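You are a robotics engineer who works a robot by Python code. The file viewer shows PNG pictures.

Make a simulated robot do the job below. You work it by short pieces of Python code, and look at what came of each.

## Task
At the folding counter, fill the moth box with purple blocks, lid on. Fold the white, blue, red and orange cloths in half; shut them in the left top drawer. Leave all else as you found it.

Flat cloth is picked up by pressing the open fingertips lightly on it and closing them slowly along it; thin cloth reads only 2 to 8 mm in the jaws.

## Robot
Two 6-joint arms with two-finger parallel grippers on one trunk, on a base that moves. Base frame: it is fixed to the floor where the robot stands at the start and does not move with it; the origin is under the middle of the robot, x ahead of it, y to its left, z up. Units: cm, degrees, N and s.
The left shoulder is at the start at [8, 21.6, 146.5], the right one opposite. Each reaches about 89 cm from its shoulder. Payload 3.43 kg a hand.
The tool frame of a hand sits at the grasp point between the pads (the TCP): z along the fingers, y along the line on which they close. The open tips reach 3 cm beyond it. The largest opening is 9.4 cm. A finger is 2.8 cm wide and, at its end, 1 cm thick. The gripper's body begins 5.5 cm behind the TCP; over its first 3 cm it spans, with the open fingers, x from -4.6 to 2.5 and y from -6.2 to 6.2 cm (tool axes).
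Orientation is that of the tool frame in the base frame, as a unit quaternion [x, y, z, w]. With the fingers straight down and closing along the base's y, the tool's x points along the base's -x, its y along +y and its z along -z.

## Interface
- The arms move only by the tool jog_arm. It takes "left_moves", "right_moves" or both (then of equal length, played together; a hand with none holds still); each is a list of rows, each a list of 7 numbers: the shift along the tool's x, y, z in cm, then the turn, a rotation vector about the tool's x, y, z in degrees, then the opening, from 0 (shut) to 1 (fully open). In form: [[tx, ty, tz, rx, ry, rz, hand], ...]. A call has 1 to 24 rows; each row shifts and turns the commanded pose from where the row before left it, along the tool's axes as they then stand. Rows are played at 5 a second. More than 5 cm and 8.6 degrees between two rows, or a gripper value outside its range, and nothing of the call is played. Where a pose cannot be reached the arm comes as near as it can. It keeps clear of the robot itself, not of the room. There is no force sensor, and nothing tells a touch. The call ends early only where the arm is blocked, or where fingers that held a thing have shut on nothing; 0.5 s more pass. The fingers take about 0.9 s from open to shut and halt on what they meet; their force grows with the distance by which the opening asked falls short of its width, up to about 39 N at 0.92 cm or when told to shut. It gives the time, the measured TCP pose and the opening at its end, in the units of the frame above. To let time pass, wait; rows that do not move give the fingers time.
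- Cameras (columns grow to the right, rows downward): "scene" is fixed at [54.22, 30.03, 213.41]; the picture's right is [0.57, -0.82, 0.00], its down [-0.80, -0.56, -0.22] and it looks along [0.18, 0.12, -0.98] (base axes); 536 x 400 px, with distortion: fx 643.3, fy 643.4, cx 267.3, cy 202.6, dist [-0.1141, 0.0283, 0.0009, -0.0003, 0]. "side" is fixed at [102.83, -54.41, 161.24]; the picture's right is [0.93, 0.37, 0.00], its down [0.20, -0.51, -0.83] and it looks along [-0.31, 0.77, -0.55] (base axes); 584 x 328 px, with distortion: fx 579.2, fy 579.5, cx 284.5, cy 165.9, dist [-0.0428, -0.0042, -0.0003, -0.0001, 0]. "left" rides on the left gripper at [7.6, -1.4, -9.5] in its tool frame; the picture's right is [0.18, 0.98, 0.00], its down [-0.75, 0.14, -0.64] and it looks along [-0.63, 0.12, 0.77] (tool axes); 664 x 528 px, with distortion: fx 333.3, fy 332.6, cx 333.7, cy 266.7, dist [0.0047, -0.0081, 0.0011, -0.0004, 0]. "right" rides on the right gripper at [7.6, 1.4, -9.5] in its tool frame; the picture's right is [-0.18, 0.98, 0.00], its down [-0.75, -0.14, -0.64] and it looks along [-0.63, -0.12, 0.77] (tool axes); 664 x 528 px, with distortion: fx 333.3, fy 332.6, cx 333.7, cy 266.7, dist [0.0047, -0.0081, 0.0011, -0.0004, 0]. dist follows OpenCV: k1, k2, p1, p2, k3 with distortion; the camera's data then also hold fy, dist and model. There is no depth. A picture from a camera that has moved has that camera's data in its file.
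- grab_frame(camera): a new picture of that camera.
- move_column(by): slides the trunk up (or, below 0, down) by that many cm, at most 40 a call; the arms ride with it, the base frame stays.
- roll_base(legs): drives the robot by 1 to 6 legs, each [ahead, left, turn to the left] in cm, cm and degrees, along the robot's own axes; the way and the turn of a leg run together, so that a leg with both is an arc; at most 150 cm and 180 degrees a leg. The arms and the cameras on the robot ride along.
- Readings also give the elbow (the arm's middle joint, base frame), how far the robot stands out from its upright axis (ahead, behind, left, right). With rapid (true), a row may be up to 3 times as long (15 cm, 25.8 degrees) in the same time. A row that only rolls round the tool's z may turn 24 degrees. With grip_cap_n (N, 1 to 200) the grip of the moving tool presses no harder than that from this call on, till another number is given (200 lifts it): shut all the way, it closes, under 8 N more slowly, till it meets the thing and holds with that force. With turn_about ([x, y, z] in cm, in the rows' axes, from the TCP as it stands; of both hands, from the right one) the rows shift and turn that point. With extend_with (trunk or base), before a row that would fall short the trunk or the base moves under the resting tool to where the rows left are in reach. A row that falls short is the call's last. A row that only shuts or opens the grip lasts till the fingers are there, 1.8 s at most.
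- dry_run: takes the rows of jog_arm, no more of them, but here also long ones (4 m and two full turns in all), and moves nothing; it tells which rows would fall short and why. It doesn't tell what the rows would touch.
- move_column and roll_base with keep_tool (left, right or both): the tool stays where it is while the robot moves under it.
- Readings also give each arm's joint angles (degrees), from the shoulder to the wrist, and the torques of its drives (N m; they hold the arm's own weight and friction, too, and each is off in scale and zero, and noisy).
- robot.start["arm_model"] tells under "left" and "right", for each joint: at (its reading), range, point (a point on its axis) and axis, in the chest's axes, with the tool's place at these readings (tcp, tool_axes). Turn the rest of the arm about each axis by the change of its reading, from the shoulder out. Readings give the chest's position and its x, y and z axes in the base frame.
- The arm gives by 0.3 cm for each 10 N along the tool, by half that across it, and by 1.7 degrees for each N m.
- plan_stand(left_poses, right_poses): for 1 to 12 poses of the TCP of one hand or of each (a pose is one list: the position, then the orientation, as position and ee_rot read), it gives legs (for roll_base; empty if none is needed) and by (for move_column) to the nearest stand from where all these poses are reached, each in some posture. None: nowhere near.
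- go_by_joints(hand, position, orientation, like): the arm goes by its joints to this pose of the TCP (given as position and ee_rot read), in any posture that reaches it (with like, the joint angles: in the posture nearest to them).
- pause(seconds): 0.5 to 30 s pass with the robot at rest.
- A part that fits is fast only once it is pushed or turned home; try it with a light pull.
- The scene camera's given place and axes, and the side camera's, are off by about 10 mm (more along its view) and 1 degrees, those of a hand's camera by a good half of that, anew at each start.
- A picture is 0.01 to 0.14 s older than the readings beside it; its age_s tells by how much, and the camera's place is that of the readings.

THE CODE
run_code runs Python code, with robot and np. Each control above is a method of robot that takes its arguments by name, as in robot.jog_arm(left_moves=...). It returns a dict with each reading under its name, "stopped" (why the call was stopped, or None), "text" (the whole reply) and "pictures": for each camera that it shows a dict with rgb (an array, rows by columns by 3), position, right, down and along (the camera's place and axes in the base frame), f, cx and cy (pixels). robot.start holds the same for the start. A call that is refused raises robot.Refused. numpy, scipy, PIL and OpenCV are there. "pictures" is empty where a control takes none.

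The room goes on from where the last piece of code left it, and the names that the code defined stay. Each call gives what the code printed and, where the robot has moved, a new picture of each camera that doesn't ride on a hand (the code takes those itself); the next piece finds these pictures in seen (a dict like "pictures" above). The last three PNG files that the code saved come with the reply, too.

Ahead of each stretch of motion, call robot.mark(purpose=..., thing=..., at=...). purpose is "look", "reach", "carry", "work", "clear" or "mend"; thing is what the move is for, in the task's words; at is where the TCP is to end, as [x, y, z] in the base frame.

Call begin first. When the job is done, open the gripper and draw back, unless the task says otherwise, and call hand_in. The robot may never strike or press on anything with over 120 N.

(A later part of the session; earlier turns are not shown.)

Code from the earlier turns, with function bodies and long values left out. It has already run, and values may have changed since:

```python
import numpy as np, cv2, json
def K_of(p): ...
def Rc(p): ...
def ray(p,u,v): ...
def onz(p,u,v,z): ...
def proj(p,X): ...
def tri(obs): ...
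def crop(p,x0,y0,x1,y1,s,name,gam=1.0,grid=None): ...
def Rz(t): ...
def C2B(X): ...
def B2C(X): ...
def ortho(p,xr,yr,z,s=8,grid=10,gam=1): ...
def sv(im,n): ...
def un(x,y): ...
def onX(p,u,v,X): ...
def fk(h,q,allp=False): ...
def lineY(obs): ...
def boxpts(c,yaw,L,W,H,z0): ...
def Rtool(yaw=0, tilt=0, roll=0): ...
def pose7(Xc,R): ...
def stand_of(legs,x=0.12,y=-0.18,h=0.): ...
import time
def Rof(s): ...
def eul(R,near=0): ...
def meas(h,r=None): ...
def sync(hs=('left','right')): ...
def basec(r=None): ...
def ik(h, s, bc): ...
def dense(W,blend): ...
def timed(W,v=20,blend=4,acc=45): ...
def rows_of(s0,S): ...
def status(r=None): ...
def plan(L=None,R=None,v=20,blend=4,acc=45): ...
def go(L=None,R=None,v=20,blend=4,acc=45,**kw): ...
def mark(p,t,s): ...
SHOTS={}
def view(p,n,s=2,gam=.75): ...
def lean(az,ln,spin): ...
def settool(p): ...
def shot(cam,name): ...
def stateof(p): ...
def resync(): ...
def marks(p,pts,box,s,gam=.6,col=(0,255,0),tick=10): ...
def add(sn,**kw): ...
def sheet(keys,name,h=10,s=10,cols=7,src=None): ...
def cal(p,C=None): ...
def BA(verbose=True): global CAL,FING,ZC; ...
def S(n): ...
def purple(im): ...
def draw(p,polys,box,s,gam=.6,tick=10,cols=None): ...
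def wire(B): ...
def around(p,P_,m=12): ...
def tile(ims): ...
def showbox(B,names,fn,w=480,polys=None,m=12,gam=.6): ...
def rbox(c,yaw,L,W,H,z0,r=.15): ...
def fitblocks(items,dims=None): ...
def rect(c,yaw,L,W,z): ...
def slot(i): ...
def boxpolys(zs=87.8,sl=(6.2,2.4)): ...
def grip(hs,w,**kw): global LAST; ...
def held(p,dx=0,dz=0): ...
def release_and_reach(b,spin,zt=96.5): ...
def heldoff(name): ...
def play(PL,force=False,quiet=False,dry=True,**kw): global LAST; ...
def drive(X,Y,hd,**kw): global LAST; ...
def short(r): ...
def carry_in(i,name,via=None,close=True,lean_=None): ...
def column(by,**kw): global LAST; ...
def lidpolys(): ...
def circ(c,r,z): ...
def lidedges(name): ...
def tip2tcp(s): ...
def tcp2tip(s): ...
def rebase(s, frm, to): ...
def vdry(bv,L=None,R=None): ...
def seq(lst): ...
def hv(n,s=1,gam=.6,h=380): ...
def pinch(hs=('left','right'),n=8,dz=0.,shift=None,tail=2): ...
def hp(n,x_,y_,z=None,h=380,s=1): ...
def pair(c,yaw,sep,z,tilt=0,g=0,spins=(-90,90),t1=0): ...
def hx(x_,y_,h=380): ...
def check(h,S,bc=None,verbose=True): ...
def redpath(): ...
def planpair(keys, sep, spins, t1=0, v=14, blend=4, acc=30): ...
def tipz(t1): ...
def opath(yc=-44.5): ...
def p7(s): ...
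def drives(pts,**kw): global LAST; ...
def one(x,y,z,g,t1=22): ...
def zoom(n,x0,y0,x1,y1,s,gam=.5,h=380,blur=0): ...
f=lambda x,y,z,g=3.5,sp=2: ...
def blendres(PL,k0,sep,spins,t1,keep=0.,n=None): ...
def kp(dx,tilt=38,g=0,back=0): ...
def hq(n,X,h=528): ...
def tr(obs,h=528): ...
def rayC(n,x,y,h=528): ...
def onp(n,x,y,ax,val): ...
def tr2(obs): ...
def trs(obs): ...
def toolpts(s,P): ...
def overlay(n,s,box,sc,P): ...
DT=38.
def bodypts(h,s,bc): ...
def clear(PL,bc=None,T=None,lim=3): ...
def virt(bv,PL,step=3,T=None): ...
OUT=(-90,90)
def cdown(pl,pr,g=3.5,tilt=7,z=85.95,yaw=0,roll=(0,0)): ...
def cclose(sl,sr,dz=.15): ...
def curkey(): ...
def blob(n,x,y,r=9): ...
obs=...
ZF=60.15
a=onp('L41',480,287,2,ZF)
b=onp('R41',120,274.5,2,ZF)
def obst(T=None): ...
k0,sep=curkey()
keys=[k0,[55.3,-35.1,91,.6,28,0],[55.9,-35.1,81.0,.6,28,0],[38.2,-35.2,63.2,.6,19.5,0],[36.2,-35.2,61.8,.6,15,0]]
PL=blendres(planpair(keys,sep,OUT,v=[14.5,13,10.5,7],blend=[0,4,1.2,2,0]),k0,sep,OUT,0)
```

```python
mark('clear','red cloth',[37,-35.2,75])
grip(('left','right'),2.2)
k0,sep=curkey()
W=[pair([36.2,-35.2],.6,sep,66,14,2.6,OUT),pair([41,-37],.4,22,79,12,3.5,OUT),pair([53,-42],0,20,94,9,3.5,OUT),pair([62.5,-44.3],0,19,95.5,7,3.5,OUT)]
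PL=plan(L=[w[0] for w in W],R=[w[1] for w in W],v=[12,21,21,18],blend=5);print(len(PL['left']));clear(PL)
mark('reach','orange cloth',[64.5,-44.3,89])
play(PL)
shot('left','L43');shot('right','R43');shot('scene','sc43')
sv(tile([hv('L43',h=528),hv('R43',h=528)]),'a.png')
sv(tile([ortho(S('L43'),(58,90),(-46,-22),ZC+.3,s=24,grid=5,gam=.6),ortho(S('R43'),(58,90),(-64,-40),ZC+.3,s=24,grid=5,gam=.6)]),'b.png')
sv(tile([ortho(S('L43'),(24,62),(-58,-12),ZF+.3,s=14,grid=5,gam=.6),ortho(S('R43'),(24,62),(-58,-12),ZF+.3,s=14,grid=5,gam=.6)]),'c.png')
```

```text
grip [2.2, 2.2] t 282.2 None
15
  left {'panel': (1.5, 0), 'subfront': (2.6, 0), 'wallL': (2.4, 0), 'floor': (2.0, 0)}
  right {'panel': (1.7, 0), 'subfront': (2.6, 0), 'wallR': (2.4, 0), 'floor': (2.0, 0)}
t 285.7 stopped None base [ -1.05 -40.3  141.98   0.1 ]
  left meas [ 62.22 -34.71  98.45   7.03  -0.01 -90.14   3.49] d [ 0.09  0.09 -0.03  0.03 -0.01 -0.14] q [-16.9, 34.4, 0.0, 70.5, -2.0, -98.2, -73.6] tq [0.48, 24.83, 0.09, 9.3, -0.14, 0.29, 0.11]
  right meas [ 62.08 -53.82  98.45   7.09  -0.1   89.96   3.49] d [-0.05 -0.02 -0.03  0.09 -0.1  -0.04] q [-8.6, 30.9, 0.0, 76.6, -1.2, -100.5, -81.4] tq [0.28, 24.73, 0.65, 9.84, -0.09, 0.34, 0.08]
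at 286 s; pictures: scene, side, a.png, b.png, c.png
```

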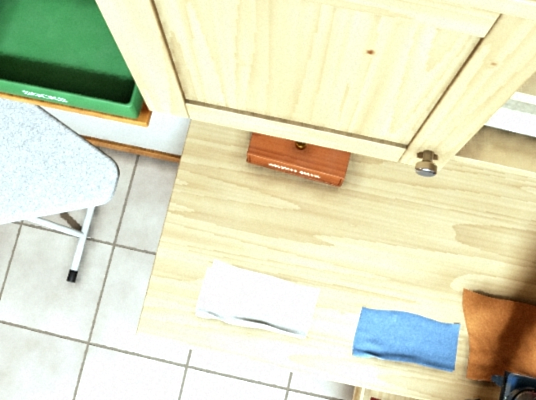

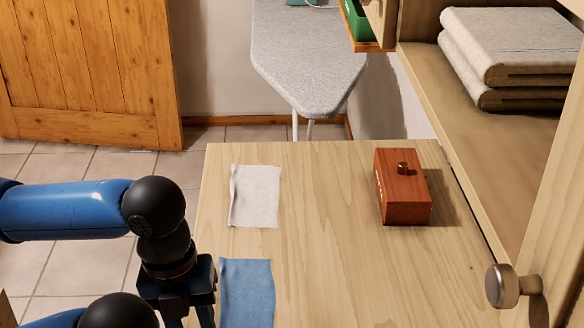

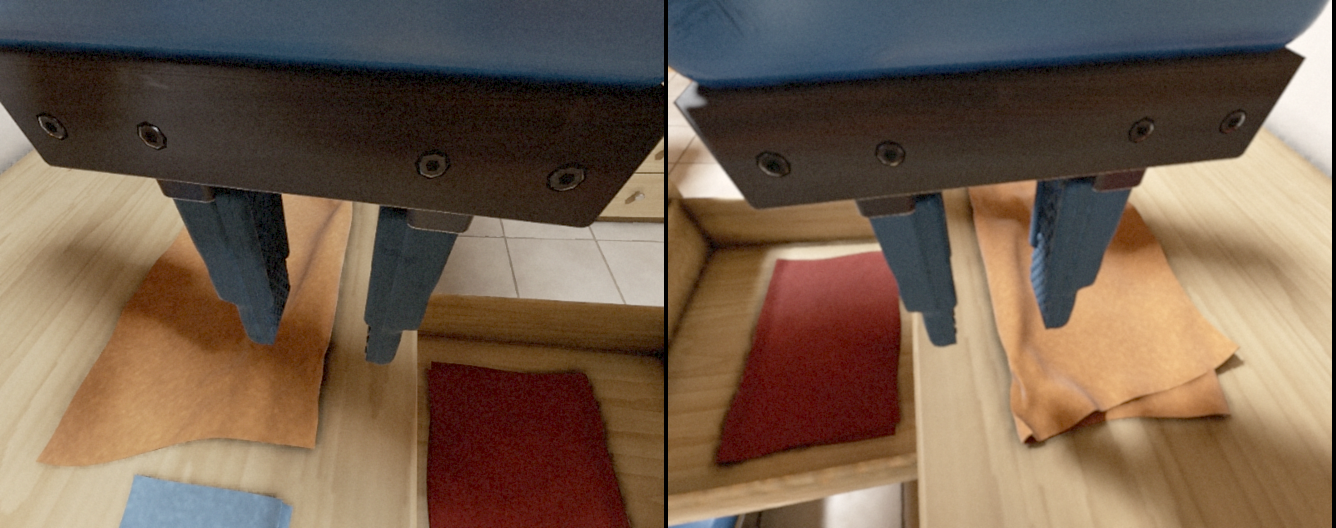

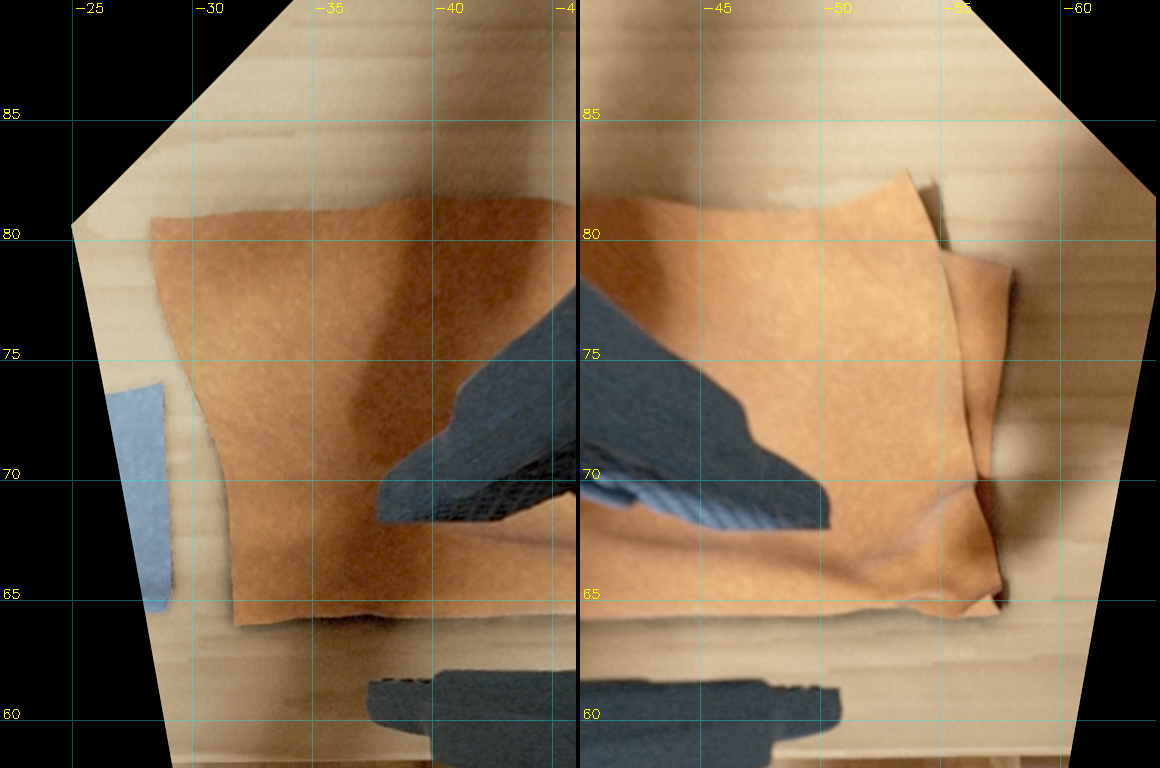

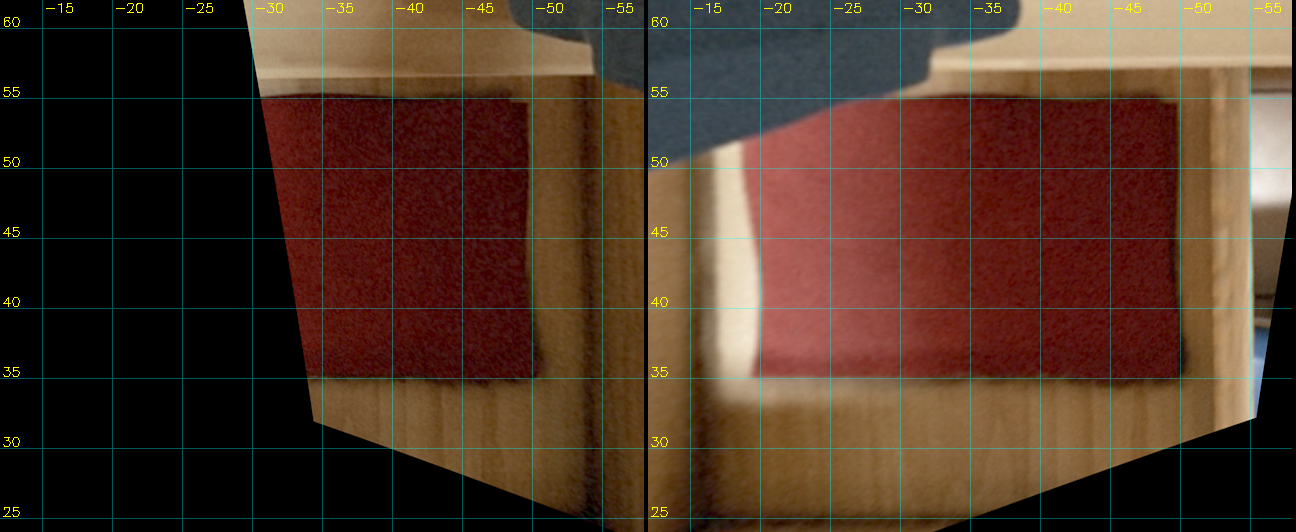

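```python
ims=[]
for n in ['scene0','side0','sd25','sd24']:
    ims.append(ortho(S(n),(66,118),(-42,0),ZC,s=9,grid=5,gam=.7))
sv(tile(ims),'a.png')
sv(tile([zoom('R43',320,300,600,470,5,gam=.8,h=528)]),'b.png')
sv(tile([zoom('L40',80,330,310,528,3.2,gam=.8,h=528),zoom('R41',340,260,570,528,3,gam=.8,h=528)]),'c.png')
```

```text
at 286 s; pictures: a.png, b.png, c.png
```

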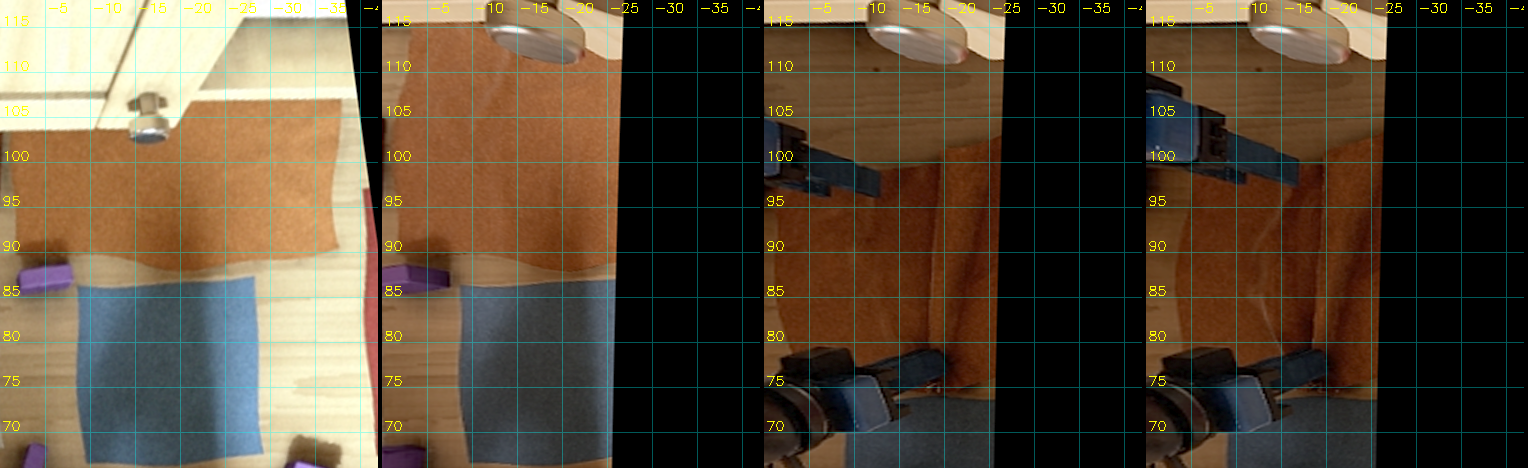

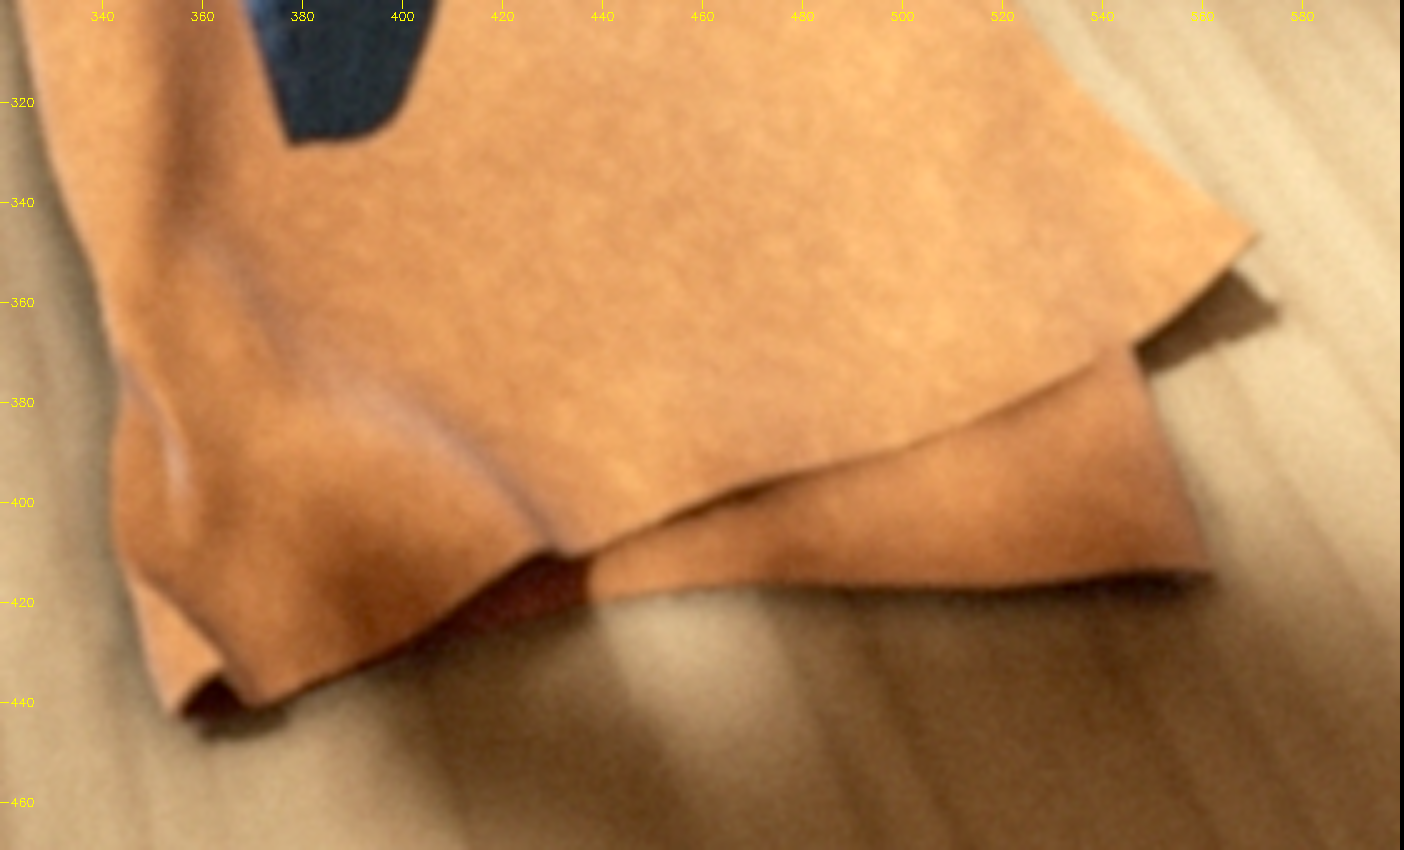

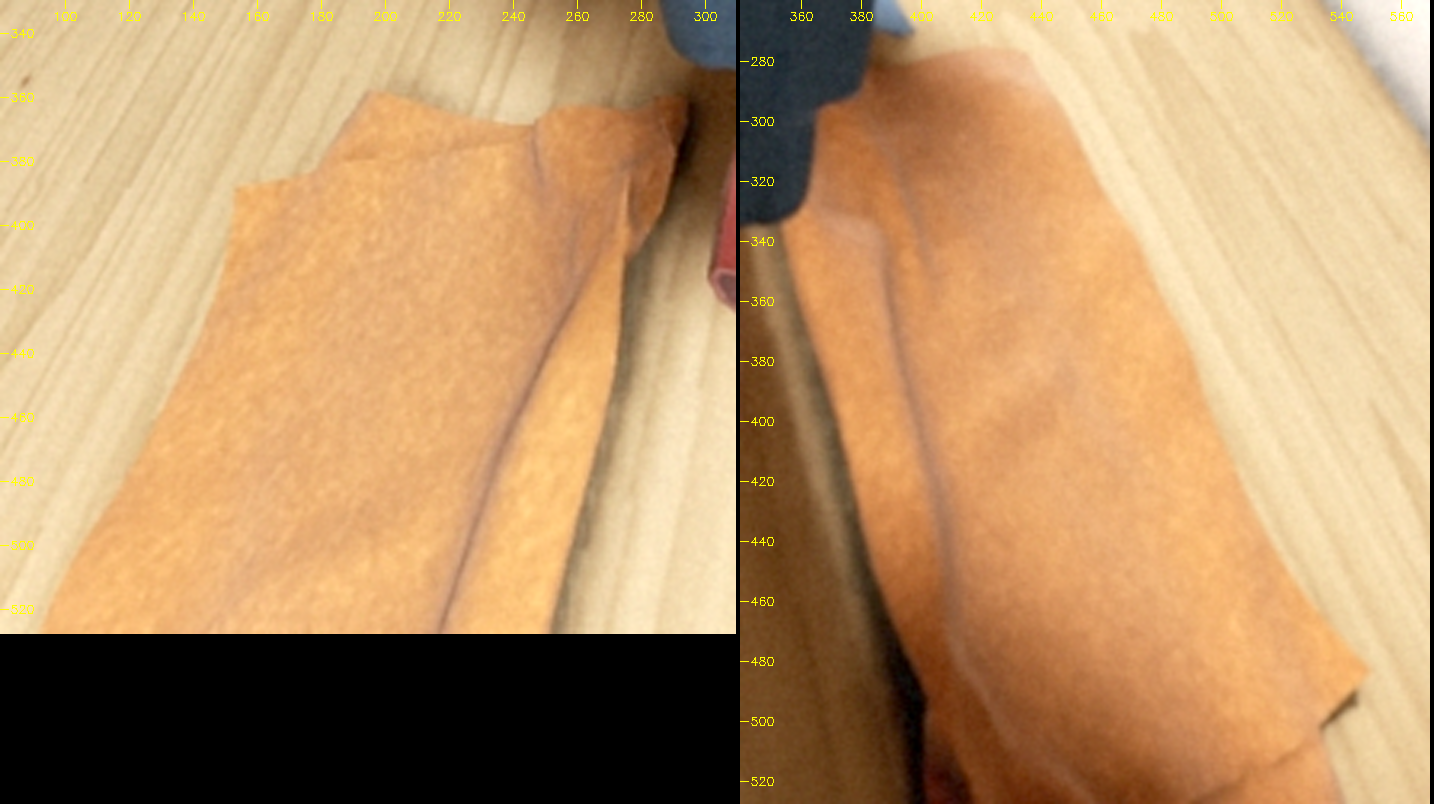

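```python
print('top R',tr2([('R43',570,347),('L40',153,388),('R41',549,484)]))
print('bot R',tr2([('R43',562,415),('L40',194,358)]))
print('crease end',tr2([('R43',354,442),('L40',292,360)]))
print('ruck',tr2([('R43',428,409),('L40',249,366)]))
print('top L',tr2([('L43',39,461),('L41',179,373)]), tr2([('L43',39,461),('sc43',463,290)]))
print('crease L',onp('L43',316,448,2,86.3))
ims=[]
for n in ['L26a','L26','R26','R24','L25']:
    print(n,stateof(SHOTS[n]).round(1));ims.append(hv(n,s=.6,h=528))
sv(tile(ims[:4]),'a.png')
sv(tile([ortho(S(n),(70,110),(-42,2),ZC,s=12,grid=5,gam=.6) for n in ['sc24','sc25','sc26']]),'b.png')
sv(tile([hv('L27',h=528),hv('R27',h=528)]),'c.png')
```

```text
top R (array([ 81.32, -54.15,  87.65]), [0.05, 0.11, 0.09])
bot R (array([ 78.58, -58.11,  86.51]), [0.03, 0.03])
crease end (array([ 64.45, -57.53,  86.73]), [0.07, 0.07])
ruck (array([ 69.12, -56.66,  87.32]), [0.07, 0.07])
top L (array([ 81.01, -28.39,  85.79]), [0.13, 0.13]) (array([ 80.58, -28.29,  86.35]), [0.03, 0.03])
crease L [ 63.79 -31.78  86.3 ]
L26a [ 96.3 -18.8  89.1   0.2  -0.1   1.9]
L26 [ 96.3 -18.9  89.1   0.2   0.1   1.9]
R26 [ 76.8 -19.7  89.9  21.9  -0.9  -1.6]
R24 [ 76.8 -19.7  89.8  21.8  -0.9  -1.6]
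L25 [ 96.5 -13.3  92.5  -0.    0.2  -0. ]
at 286 s; pictures: a.png, b.png, c.png
```

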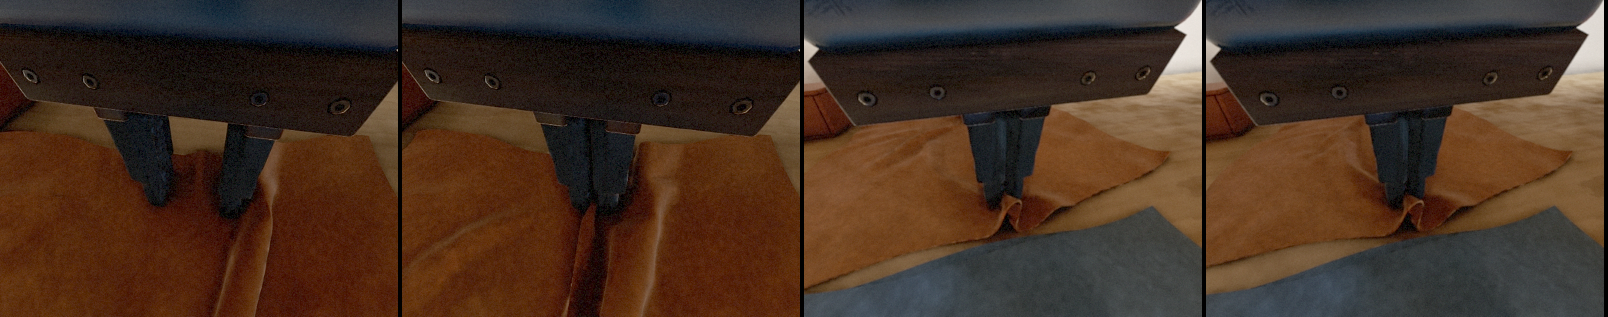

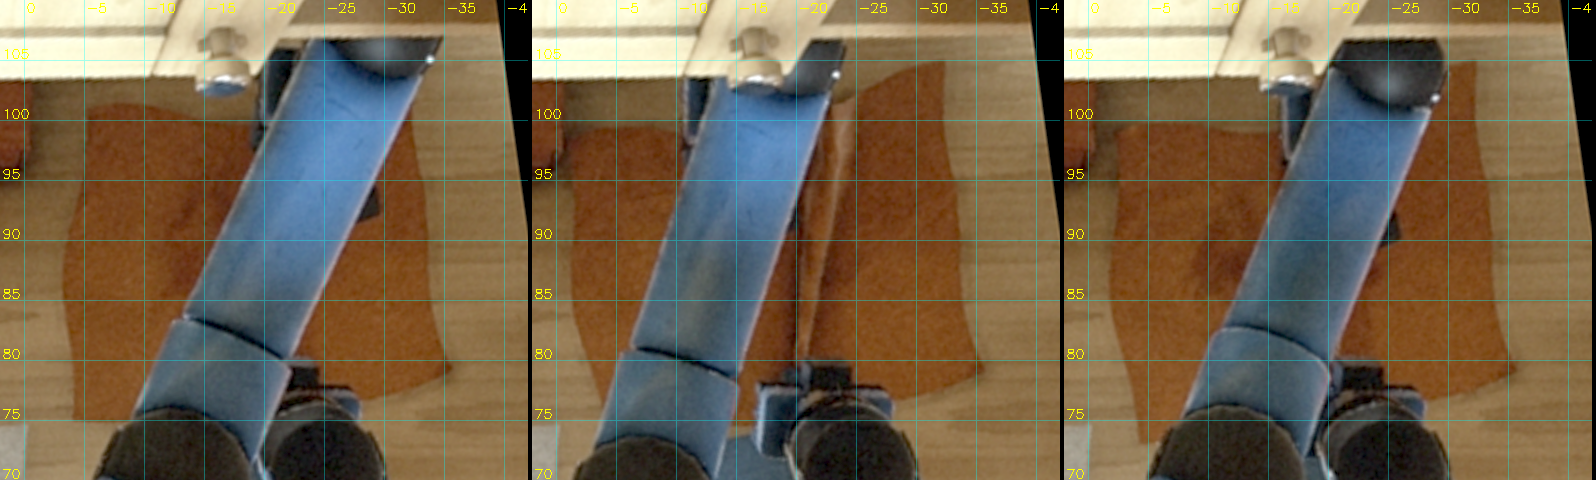

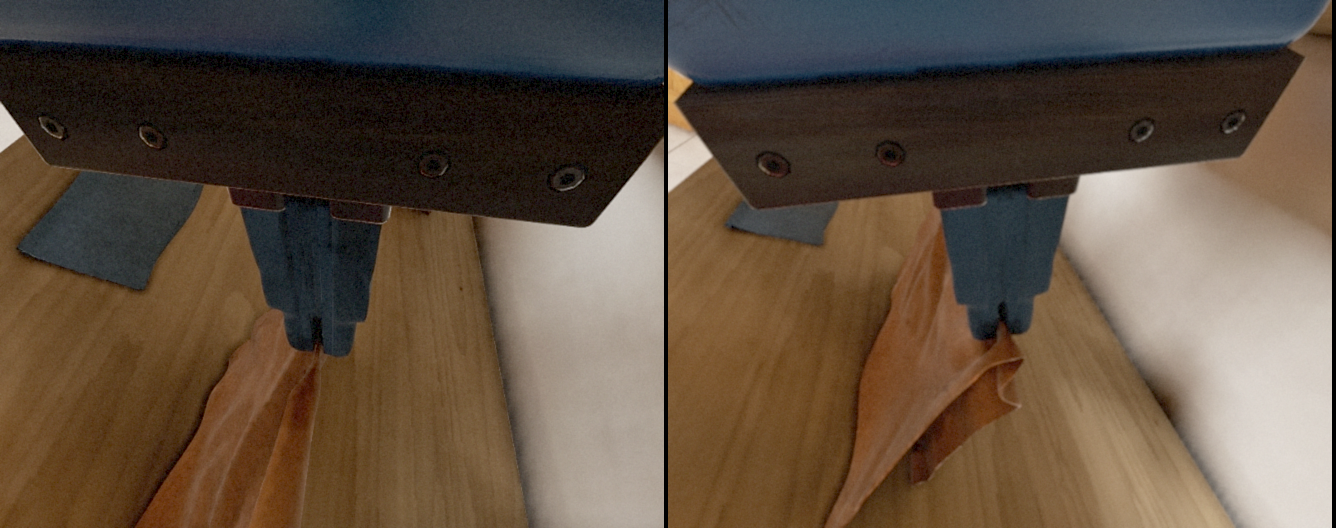

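```python
def hmap(names,xr,yr,zs,s=8,win=13):
    sc=[]
    for z in zs:
        ims=[];ms=[]
        for n in names:
            o=ortho(S(n),xr,yr,z,s=s,grid=0).astype('f4');g=np.log(o[...,0]+o[...,1]+10);m=((o[...,0]>1.15*o[...,2])&(o[...,0]>25)).astype('f4')
            g=cv2.GaussianBlur(g,(0,0),.8)-cv2.GaussianBlur(g,(0,0),3);m=cv2.erode(m,np.ones((7,7)));sd=np.sqrt(cv2.GaussianBlur(g*g,(0,0),win/2.5))+1e-4
            ims.append(g/sd*m);ms.append(m)
        num=0;den=1e-3
        for i in range(len(names)):
            for j in range(i): num=num+cv2.GaussianBlur(ims[i]*ims[j],(0,0),win/2.5);den=den+cv2.GaussianBlur(ms[i]*ms[j],(0,0),win/2.5)
        sc.append(num/(den+.3))
    sc=np.array(sc);return np.array(zs)[sc.argmax(0)],sc.max(0)
zs=np.arange(85.6,88.8,.1)
H,Q=hmap(['L43','R43','R41','L40','L41','R36','R30','L30'],(61,85),(-61,-26),zs)
col=cv2.applyColorMap(((H-85.6)/3.2*255).astype(np.uint8),cv2.COLORMAP_JET)[...,::-1]*(Q>.06)[...,None]
col=cv2.resize(col.astype(np.uint8),None,fx=4,fy=4,interpolation=cv2.INTER_NEAREST)
for X in range(65,85,5): cv2.line(col,(0,(85-X)*32),(col.shape[1],(85-X)*32),(255,255,255),1);cv2.putText(col,str(X),(2,(85-X)*32-3),0,.5,(255,255,255),1)
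for Y in range(-60,-26,5): cv2.line(col,((-26-Y)*32,0),((-26-Y)*32,col.shape[0]),(255,255,255),1);cv2.putText(col,str(Y),((-26-Y)*32+2,12),0,.5,(255,255,255),1)
sv(col,'a.png')
for Y in (-33,-35,-37,-40,-44,-48,-50,-52,-54,-56): print(Y,H[[int((85-X)*8) for X in (64.7,65.5,66,67,68,69,70,72,75,78,80)],int((-26-Y)*8)].round(1))
```

```text
-33 [86.5 86.5 86.4 86.2 86.3 86.4 86.4 86.1 86.1 86.5 86.8]
-35 [86.5 86.4 86.4 86.3 86.5 86.6 86.4 86.1 86.  86.2 86.8]
-37 [86.6 86.4 86.4 86.3 86.3 86.3 86.3 86.  86.  86.2 86.7]
-40 [86.1 86.1 86.8 86.7 86.4 86.4 86.3 86.2 86.1 86.4 87. ]
-44 [86.4 86.3 87.3 87.  86.8 86.3 86.  86.3 86.3 86.4 87. ]
-48 [86.4 87.6 87.5 87.2 86.6 86.1 86.1 86.1 86.1 86.4 88.2]
-50 [86.5 87.4 87.3 87.  86.2 86.1 86.1 86.1 86.  86.6 88.5]
-52 [87.  87.1 87.1 88.  86.1 86.  86.  86.  86.  86.4 86.7]
-54 [86.2 85.9 85.8 88.5 88.4 86.3 86.1 86.1 86.1 86.6 86.7]
-56 [88.1 88.1 88.1 86.5 86.5 88.  87.9 86.4 86.1 86.7 86. ]
at 286 s; pictures: a.png
```

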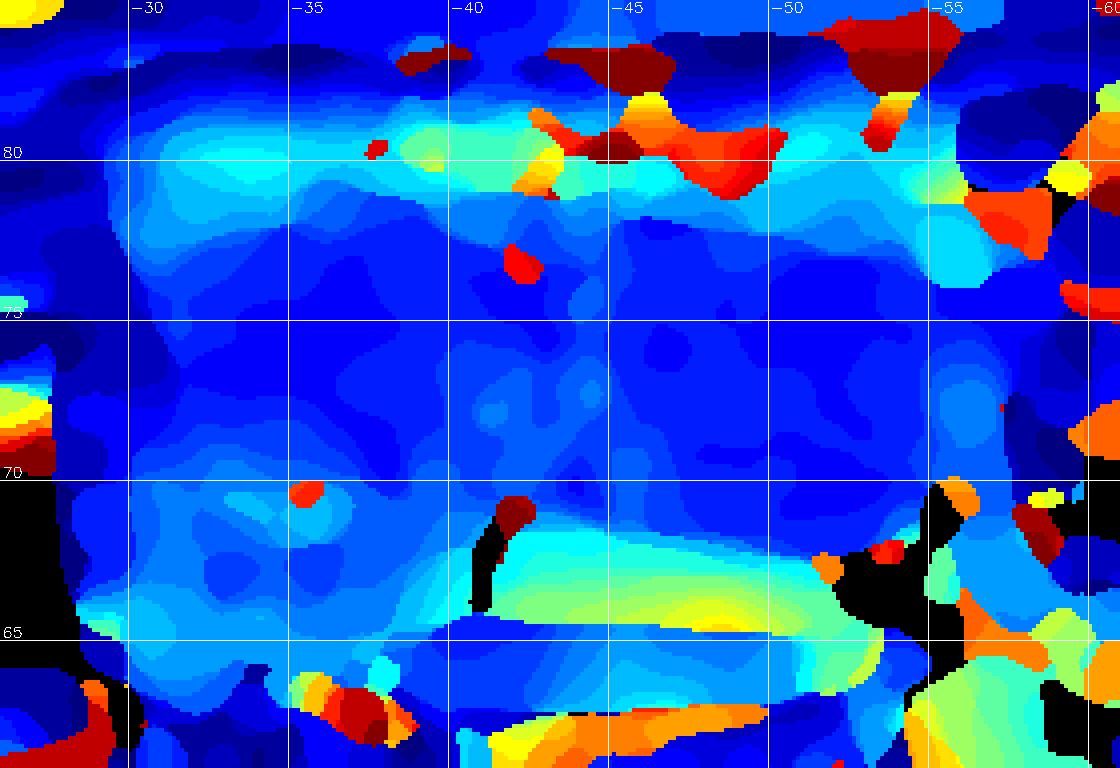

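```python
def cdown(pl,pr,g=(3.5,3.5),tilt=(7,7),z=86.0,yaw=0,roll=(0,0)):
    T_=[tip2tcp([p[0],p[1],z,t,ro,sp+yaw,g_]) for p,sp,ro,g_,t in zip((pl,pr),OUT,roll,g,tilt)]
    up=np.array([0,0,2.6,0,0,0,0])
    go(L=[T_[0]+up,T_[0]],R=[T_[1]+up,T_[1]],v=[14,5],blend=1.5,acc=35)
mark('reach','orange cloth',[65.,-44,89])
cdown((64.65,-35.4),(65.5,-52.6),g=(3.5,4.6),tilt=(7,6.5),z=85.98)
shot('left','L44');shot('right','R44')
mark('work','orange cloth',[65.7,-44,89])
cclose((1.3,0),(0,0),dz=.1)
shot('left','L45');shot('right','R45')
sv(tile([hv('L44',h=400),hv('R44',h=400)]),'a.png')
sv(tile([hv('L45',h=400),hv('R45',h=400)]),'b.png')
sv(tile([ortho(S('R44'),(58,86),(-62,-46),ZC+.4,s=24,grid=5,gam=.6),ortho(S('R45'),(58,86),(-62,-46),ZC+.4,s=24,grid=5,gam=.6),ortho(shot('scene','sc45') and S('sc45'),(58,86),(-44,-24),ZC+.4,s=24,grid=5,gam=1)]),'c.png')
```

```text
t 287.5 stopped None base [ -1.34 -40.29 142.02   0.1 ]
  left meas [ 64.31 -35.28  89.27   7.28   0.03 -90.05   3.46] d [ 0.02  0.12  0.31  0.28  0.03 -0.05] q [-16.8, 40.5, 0.0, 42.8, -2.1, -76.5, -72.9] tq [0.4, 23.07, -0.02, 6.23, 0.26, -0.13, 0.11]
  right meas [ 65.09 -52.64  89.33   6.58  -0.17  89.87   4.43] d [-0.07 -0.04  0.37  0.08 -0.17 -0.13] q [-9.3, 38.4, 0.0, 46.8, -1.3, -78.9, -80.3] tq [-0.51, 22.98, 0.43, 5.15, 0.23, 0.0, -0.06]
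t 289.2 stopped None base [ -1.07 -40.3  141.98   0.1 ]
  left meas [ 65.63 -35.3   89.1    7.    -0.16 -90.03   0.18] d [ 0.05  0.1   0.04 -0.   -0.16 -0.03] q [-16.5, 44.4, 0.0, 35.4, -2.0, -73.1, -73.3] tq [1.02, 27.49, 0.09, 7.9, -0.12, 0.41, 0.03]
  right meas [ 65.22 -52.64  89.15   6.55   0.1   90.01   0.22] d [ 0.06 -0.04  0.09  0.05  0.1   0.01] q [-9.2, 38.2, 0.0, 47.1, -0.9, -78.9, -80.6] tq [0.01, 24.21, -0.33, 7.88, -0.02, 0.02, 0.01]
at 289 s; pictures: scene, side, a.png, b.png, c.png
```

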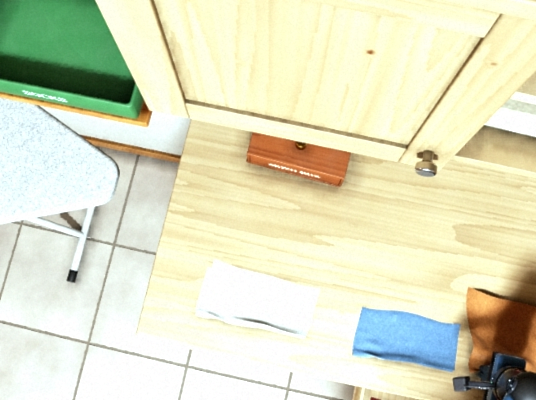

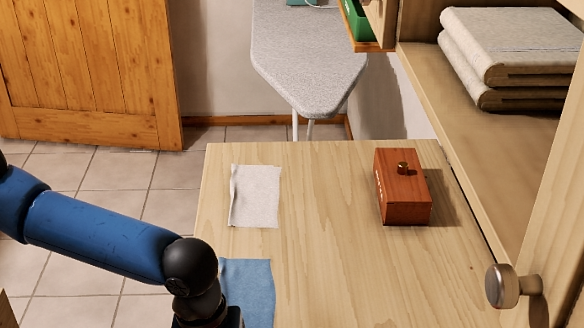

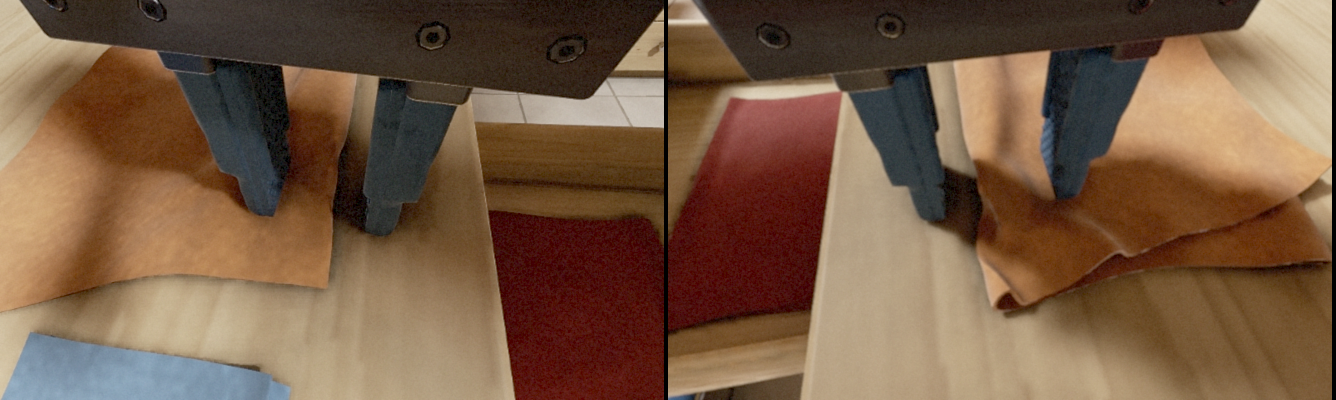

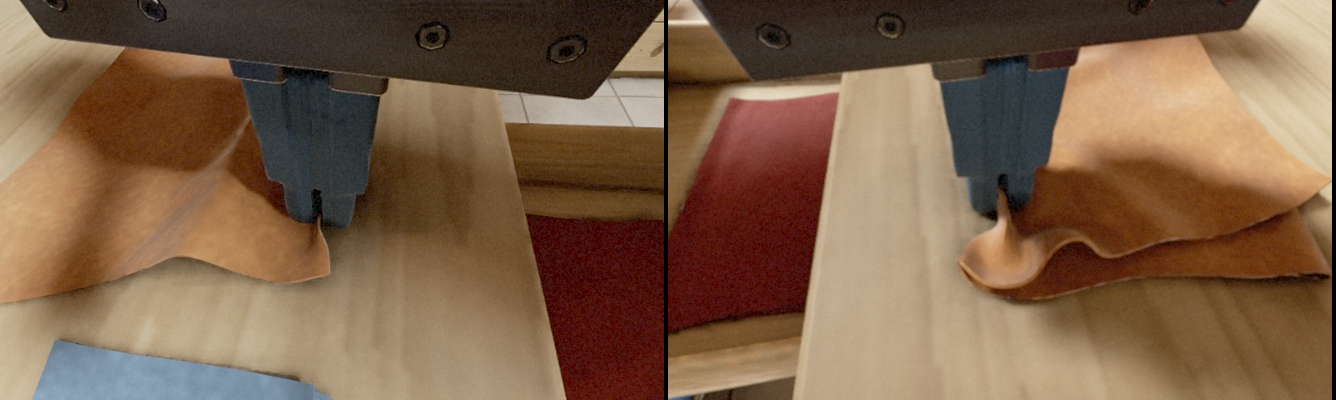

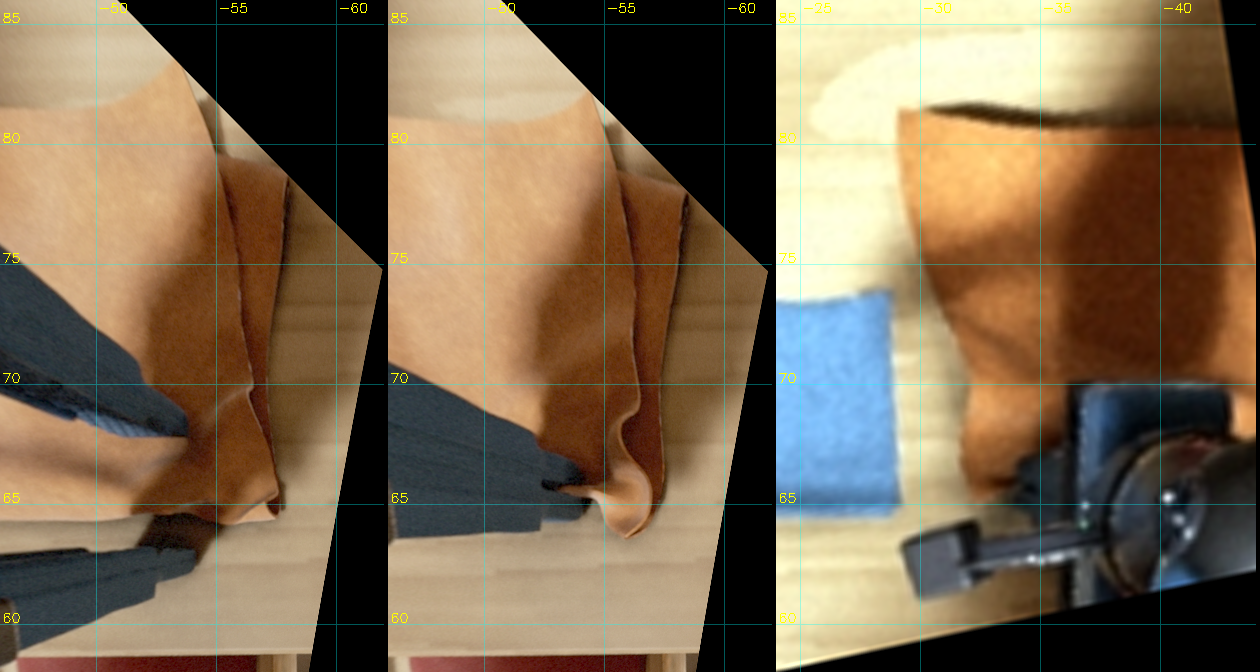

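```python
k0,sep=curkey();print(k0,sep)
keys=[k0,[65.3,k0[1],91,k0[3],12,0],[63,k0[1]+.3,97,0,17,0]]
PL=blendres(planpair(keys,sep,OUT,v=12,blend=4),k0,sep,OUT,0)
mark('carry','orange cloth',[38,-35,66])
play(PL)
shot('left','L46');shot('right','R46');shot('scene','sc46')
sv(tile([hv('L46',h=528),hv('R46',h=528)]),'a.png')
sv(tile([zoom('L46',130,300,400,528,3,gam=.7,h=528),zoom('R46',270,290,540,528,3,gam=.7,h=528)]),'b.png')
sv(tile([ortho(S('L46'),(58,86),(-44,-24),ZC+.4,s=24,grid=5,gam=.6),ortho(S('R46'),(58,86),(-62,-42),ZC+.4,s=24,grid=5,gam=.6)]),'c.png')
```

```text
[np.float64(65.725), np.float64(-44.0), np.float64(86.08), np.float64(-1.4986756060241744), np.float64(6.75), np.float64(0.0)] 17.205885620914724
t 291.1 stopped None base [ -0.97 -40.32 141.98   0.1 ]
  left meas [ 62.19 -35.05  99.83  16.75  -0.05 -90.17   0.18] d [ 0.06  0.05 -0.04 -0.25 -0.05 -0.17] q [-18.4, 29.0, 0.0, 81.0, -5.2, -94.0, -73.0] tq [0.86, 24.54, -0.12, 9.01, -0.24, 0.66, 0.03]
  right meas [ 62.12 -52.38  99.83  16.55   0.28  90.11   0.22] d [-0.   -0.08 -0.04 -0.45  0.28  0.11] q [-10.7, 26.1, 0.0, 85.9, -2.9, -95.5, -80.0] tq [-0.49, 22.79, 0.49, 9.2, -0.15, 0.38, 0.06]
at 291 s; pictures: scene, side, a.png, b.png, c.png
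```

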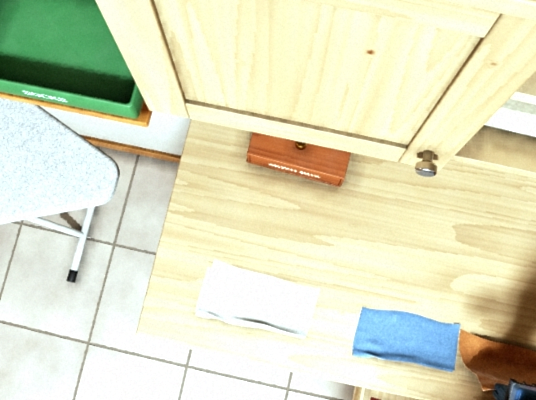

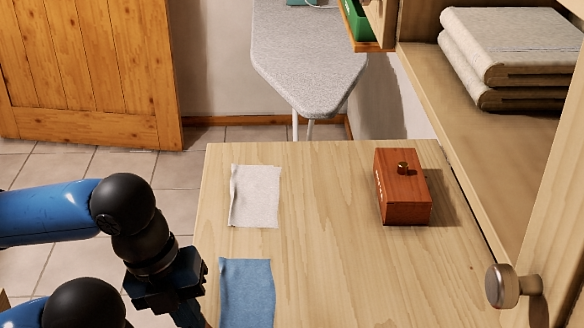

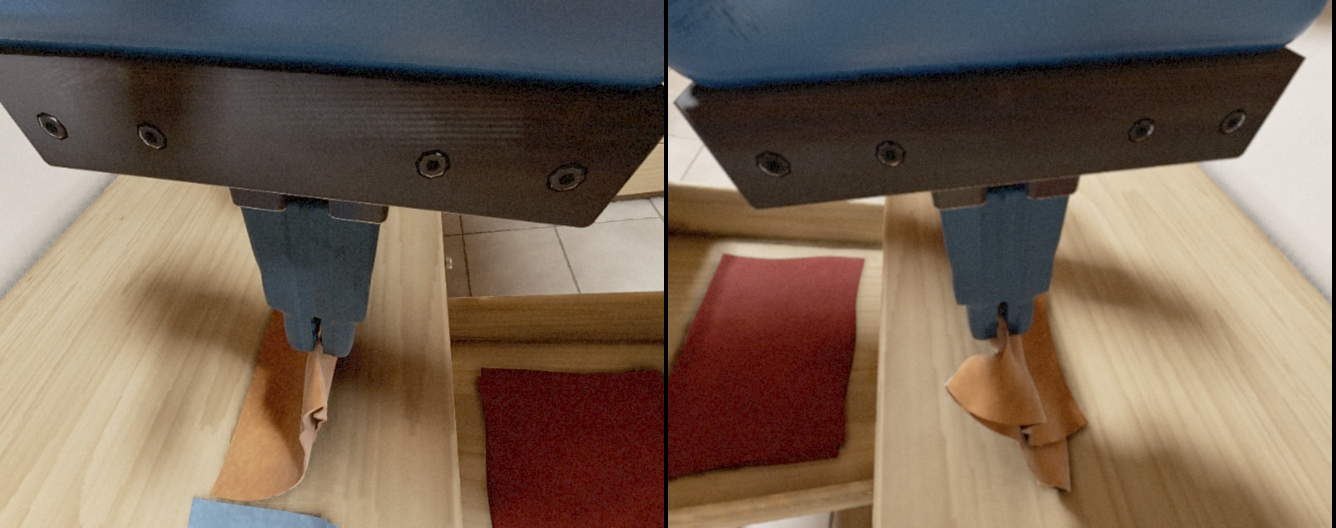

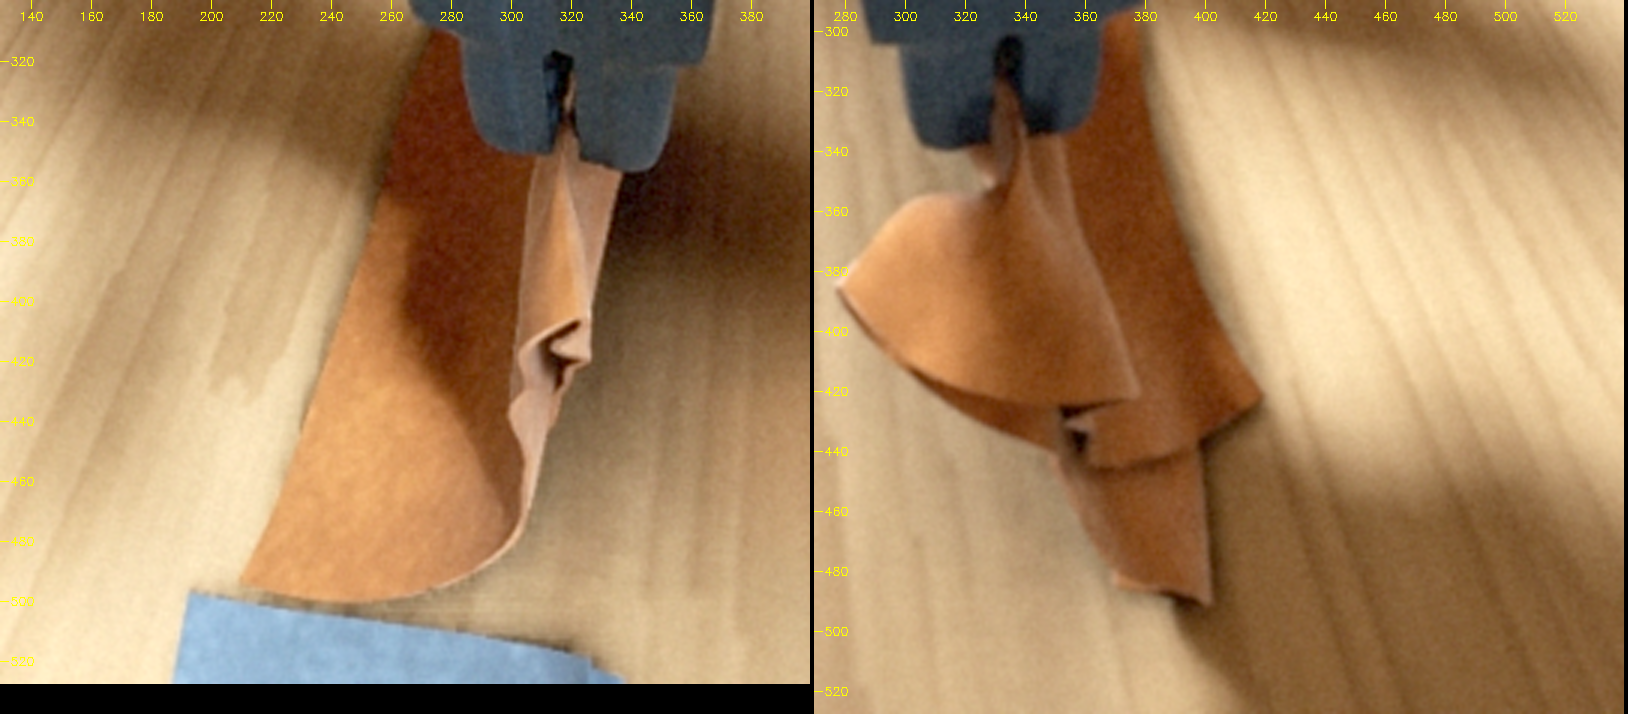

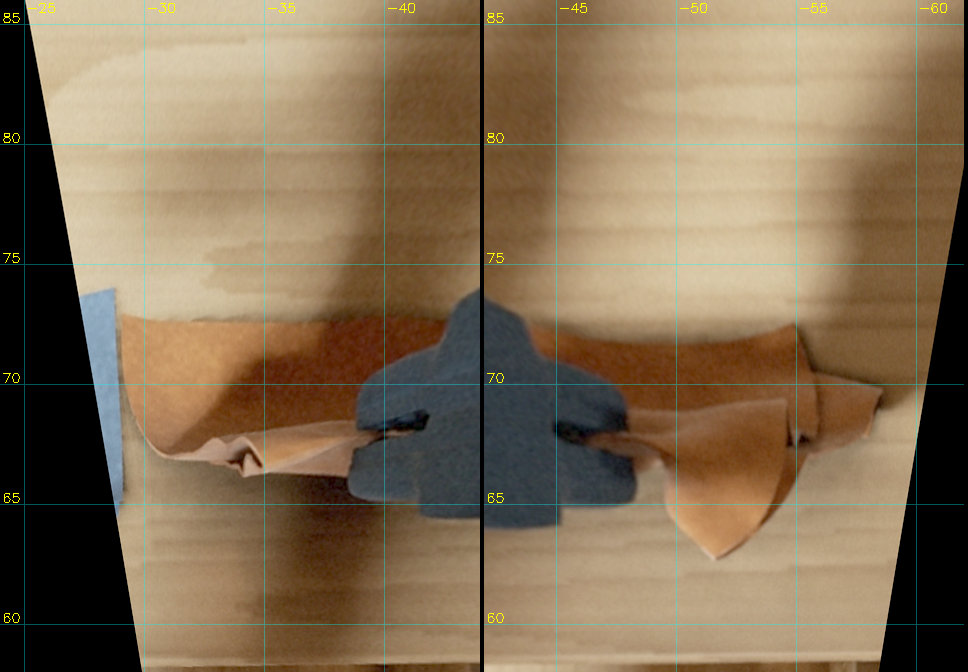

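```python
k0,sep=curkey()
keys=[k0,[62,-44.4,104.5,0,22,0],[54.5,-42,105,.3,24,0],[53,-35.2,100,.6,19,0]]
PL=blendres(planpair(keys,sep,OUT,v=13,blend=4),k0,sep,OUT,0);check('left',PL['left']);check('right',PL['right'])
play(PL);time.sleep(.5)
shot('left','L47');shot('right','R47');shot('scene','sc47');shot('side','sd47')
sv(tile([hv('L47',h=528),hv('R47',h=528)]),'a.png')
sv(tile([zoom('L47',230,300,480,528,3,gam=.7,h=528),zoom('R47',190,290,440,528,3,gam=.7,h=528)]),'b.png')
```

```text
left n 11 min [ -21.   12.    0.   82.   -8. -108.  -79.   43.  107.] max [-12.  29.   0. 114.  -4. -95. -73.  56. 112.] ok []
right n 11 min [ -25.   16.    0.   87.   -8. -108.  -80.   44.  108.] max [-11.  26.   0. 113.  -3. -96. -69.  54. 111.] ok []
t 293.7 stopped None base [ -1.03 -40.3  141.99   0.1 ]
  left meas [ 52.03 -26.53 102.79  19.28   0.22 -89.47   0.18] d [ 0.1   0.08 -0.05  0.29  0.03 -0.04] q [-11.7, 11.5, 0.0, 113.0, -4.1, -105.6, -79.7] tq [0.59, 16.07, -0.09, 8.31, -0.27, 0.65, 0.03]
  right meas [ 52.11 -43.88 102.79  18.93   0.11  90.45   0.22] d [-0.01 -0.07 -0.05 -0.07 -0.08 -0.11] q [-24.9, 16.2, 0.0, 106.4, -8.0, -105.1, -68.7] tq [0.56, 18.53, 0.34, 8.66, -0.09, 0.4, -0.05]
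at 295 s; pictures: scene, side, a.png, b.png
```

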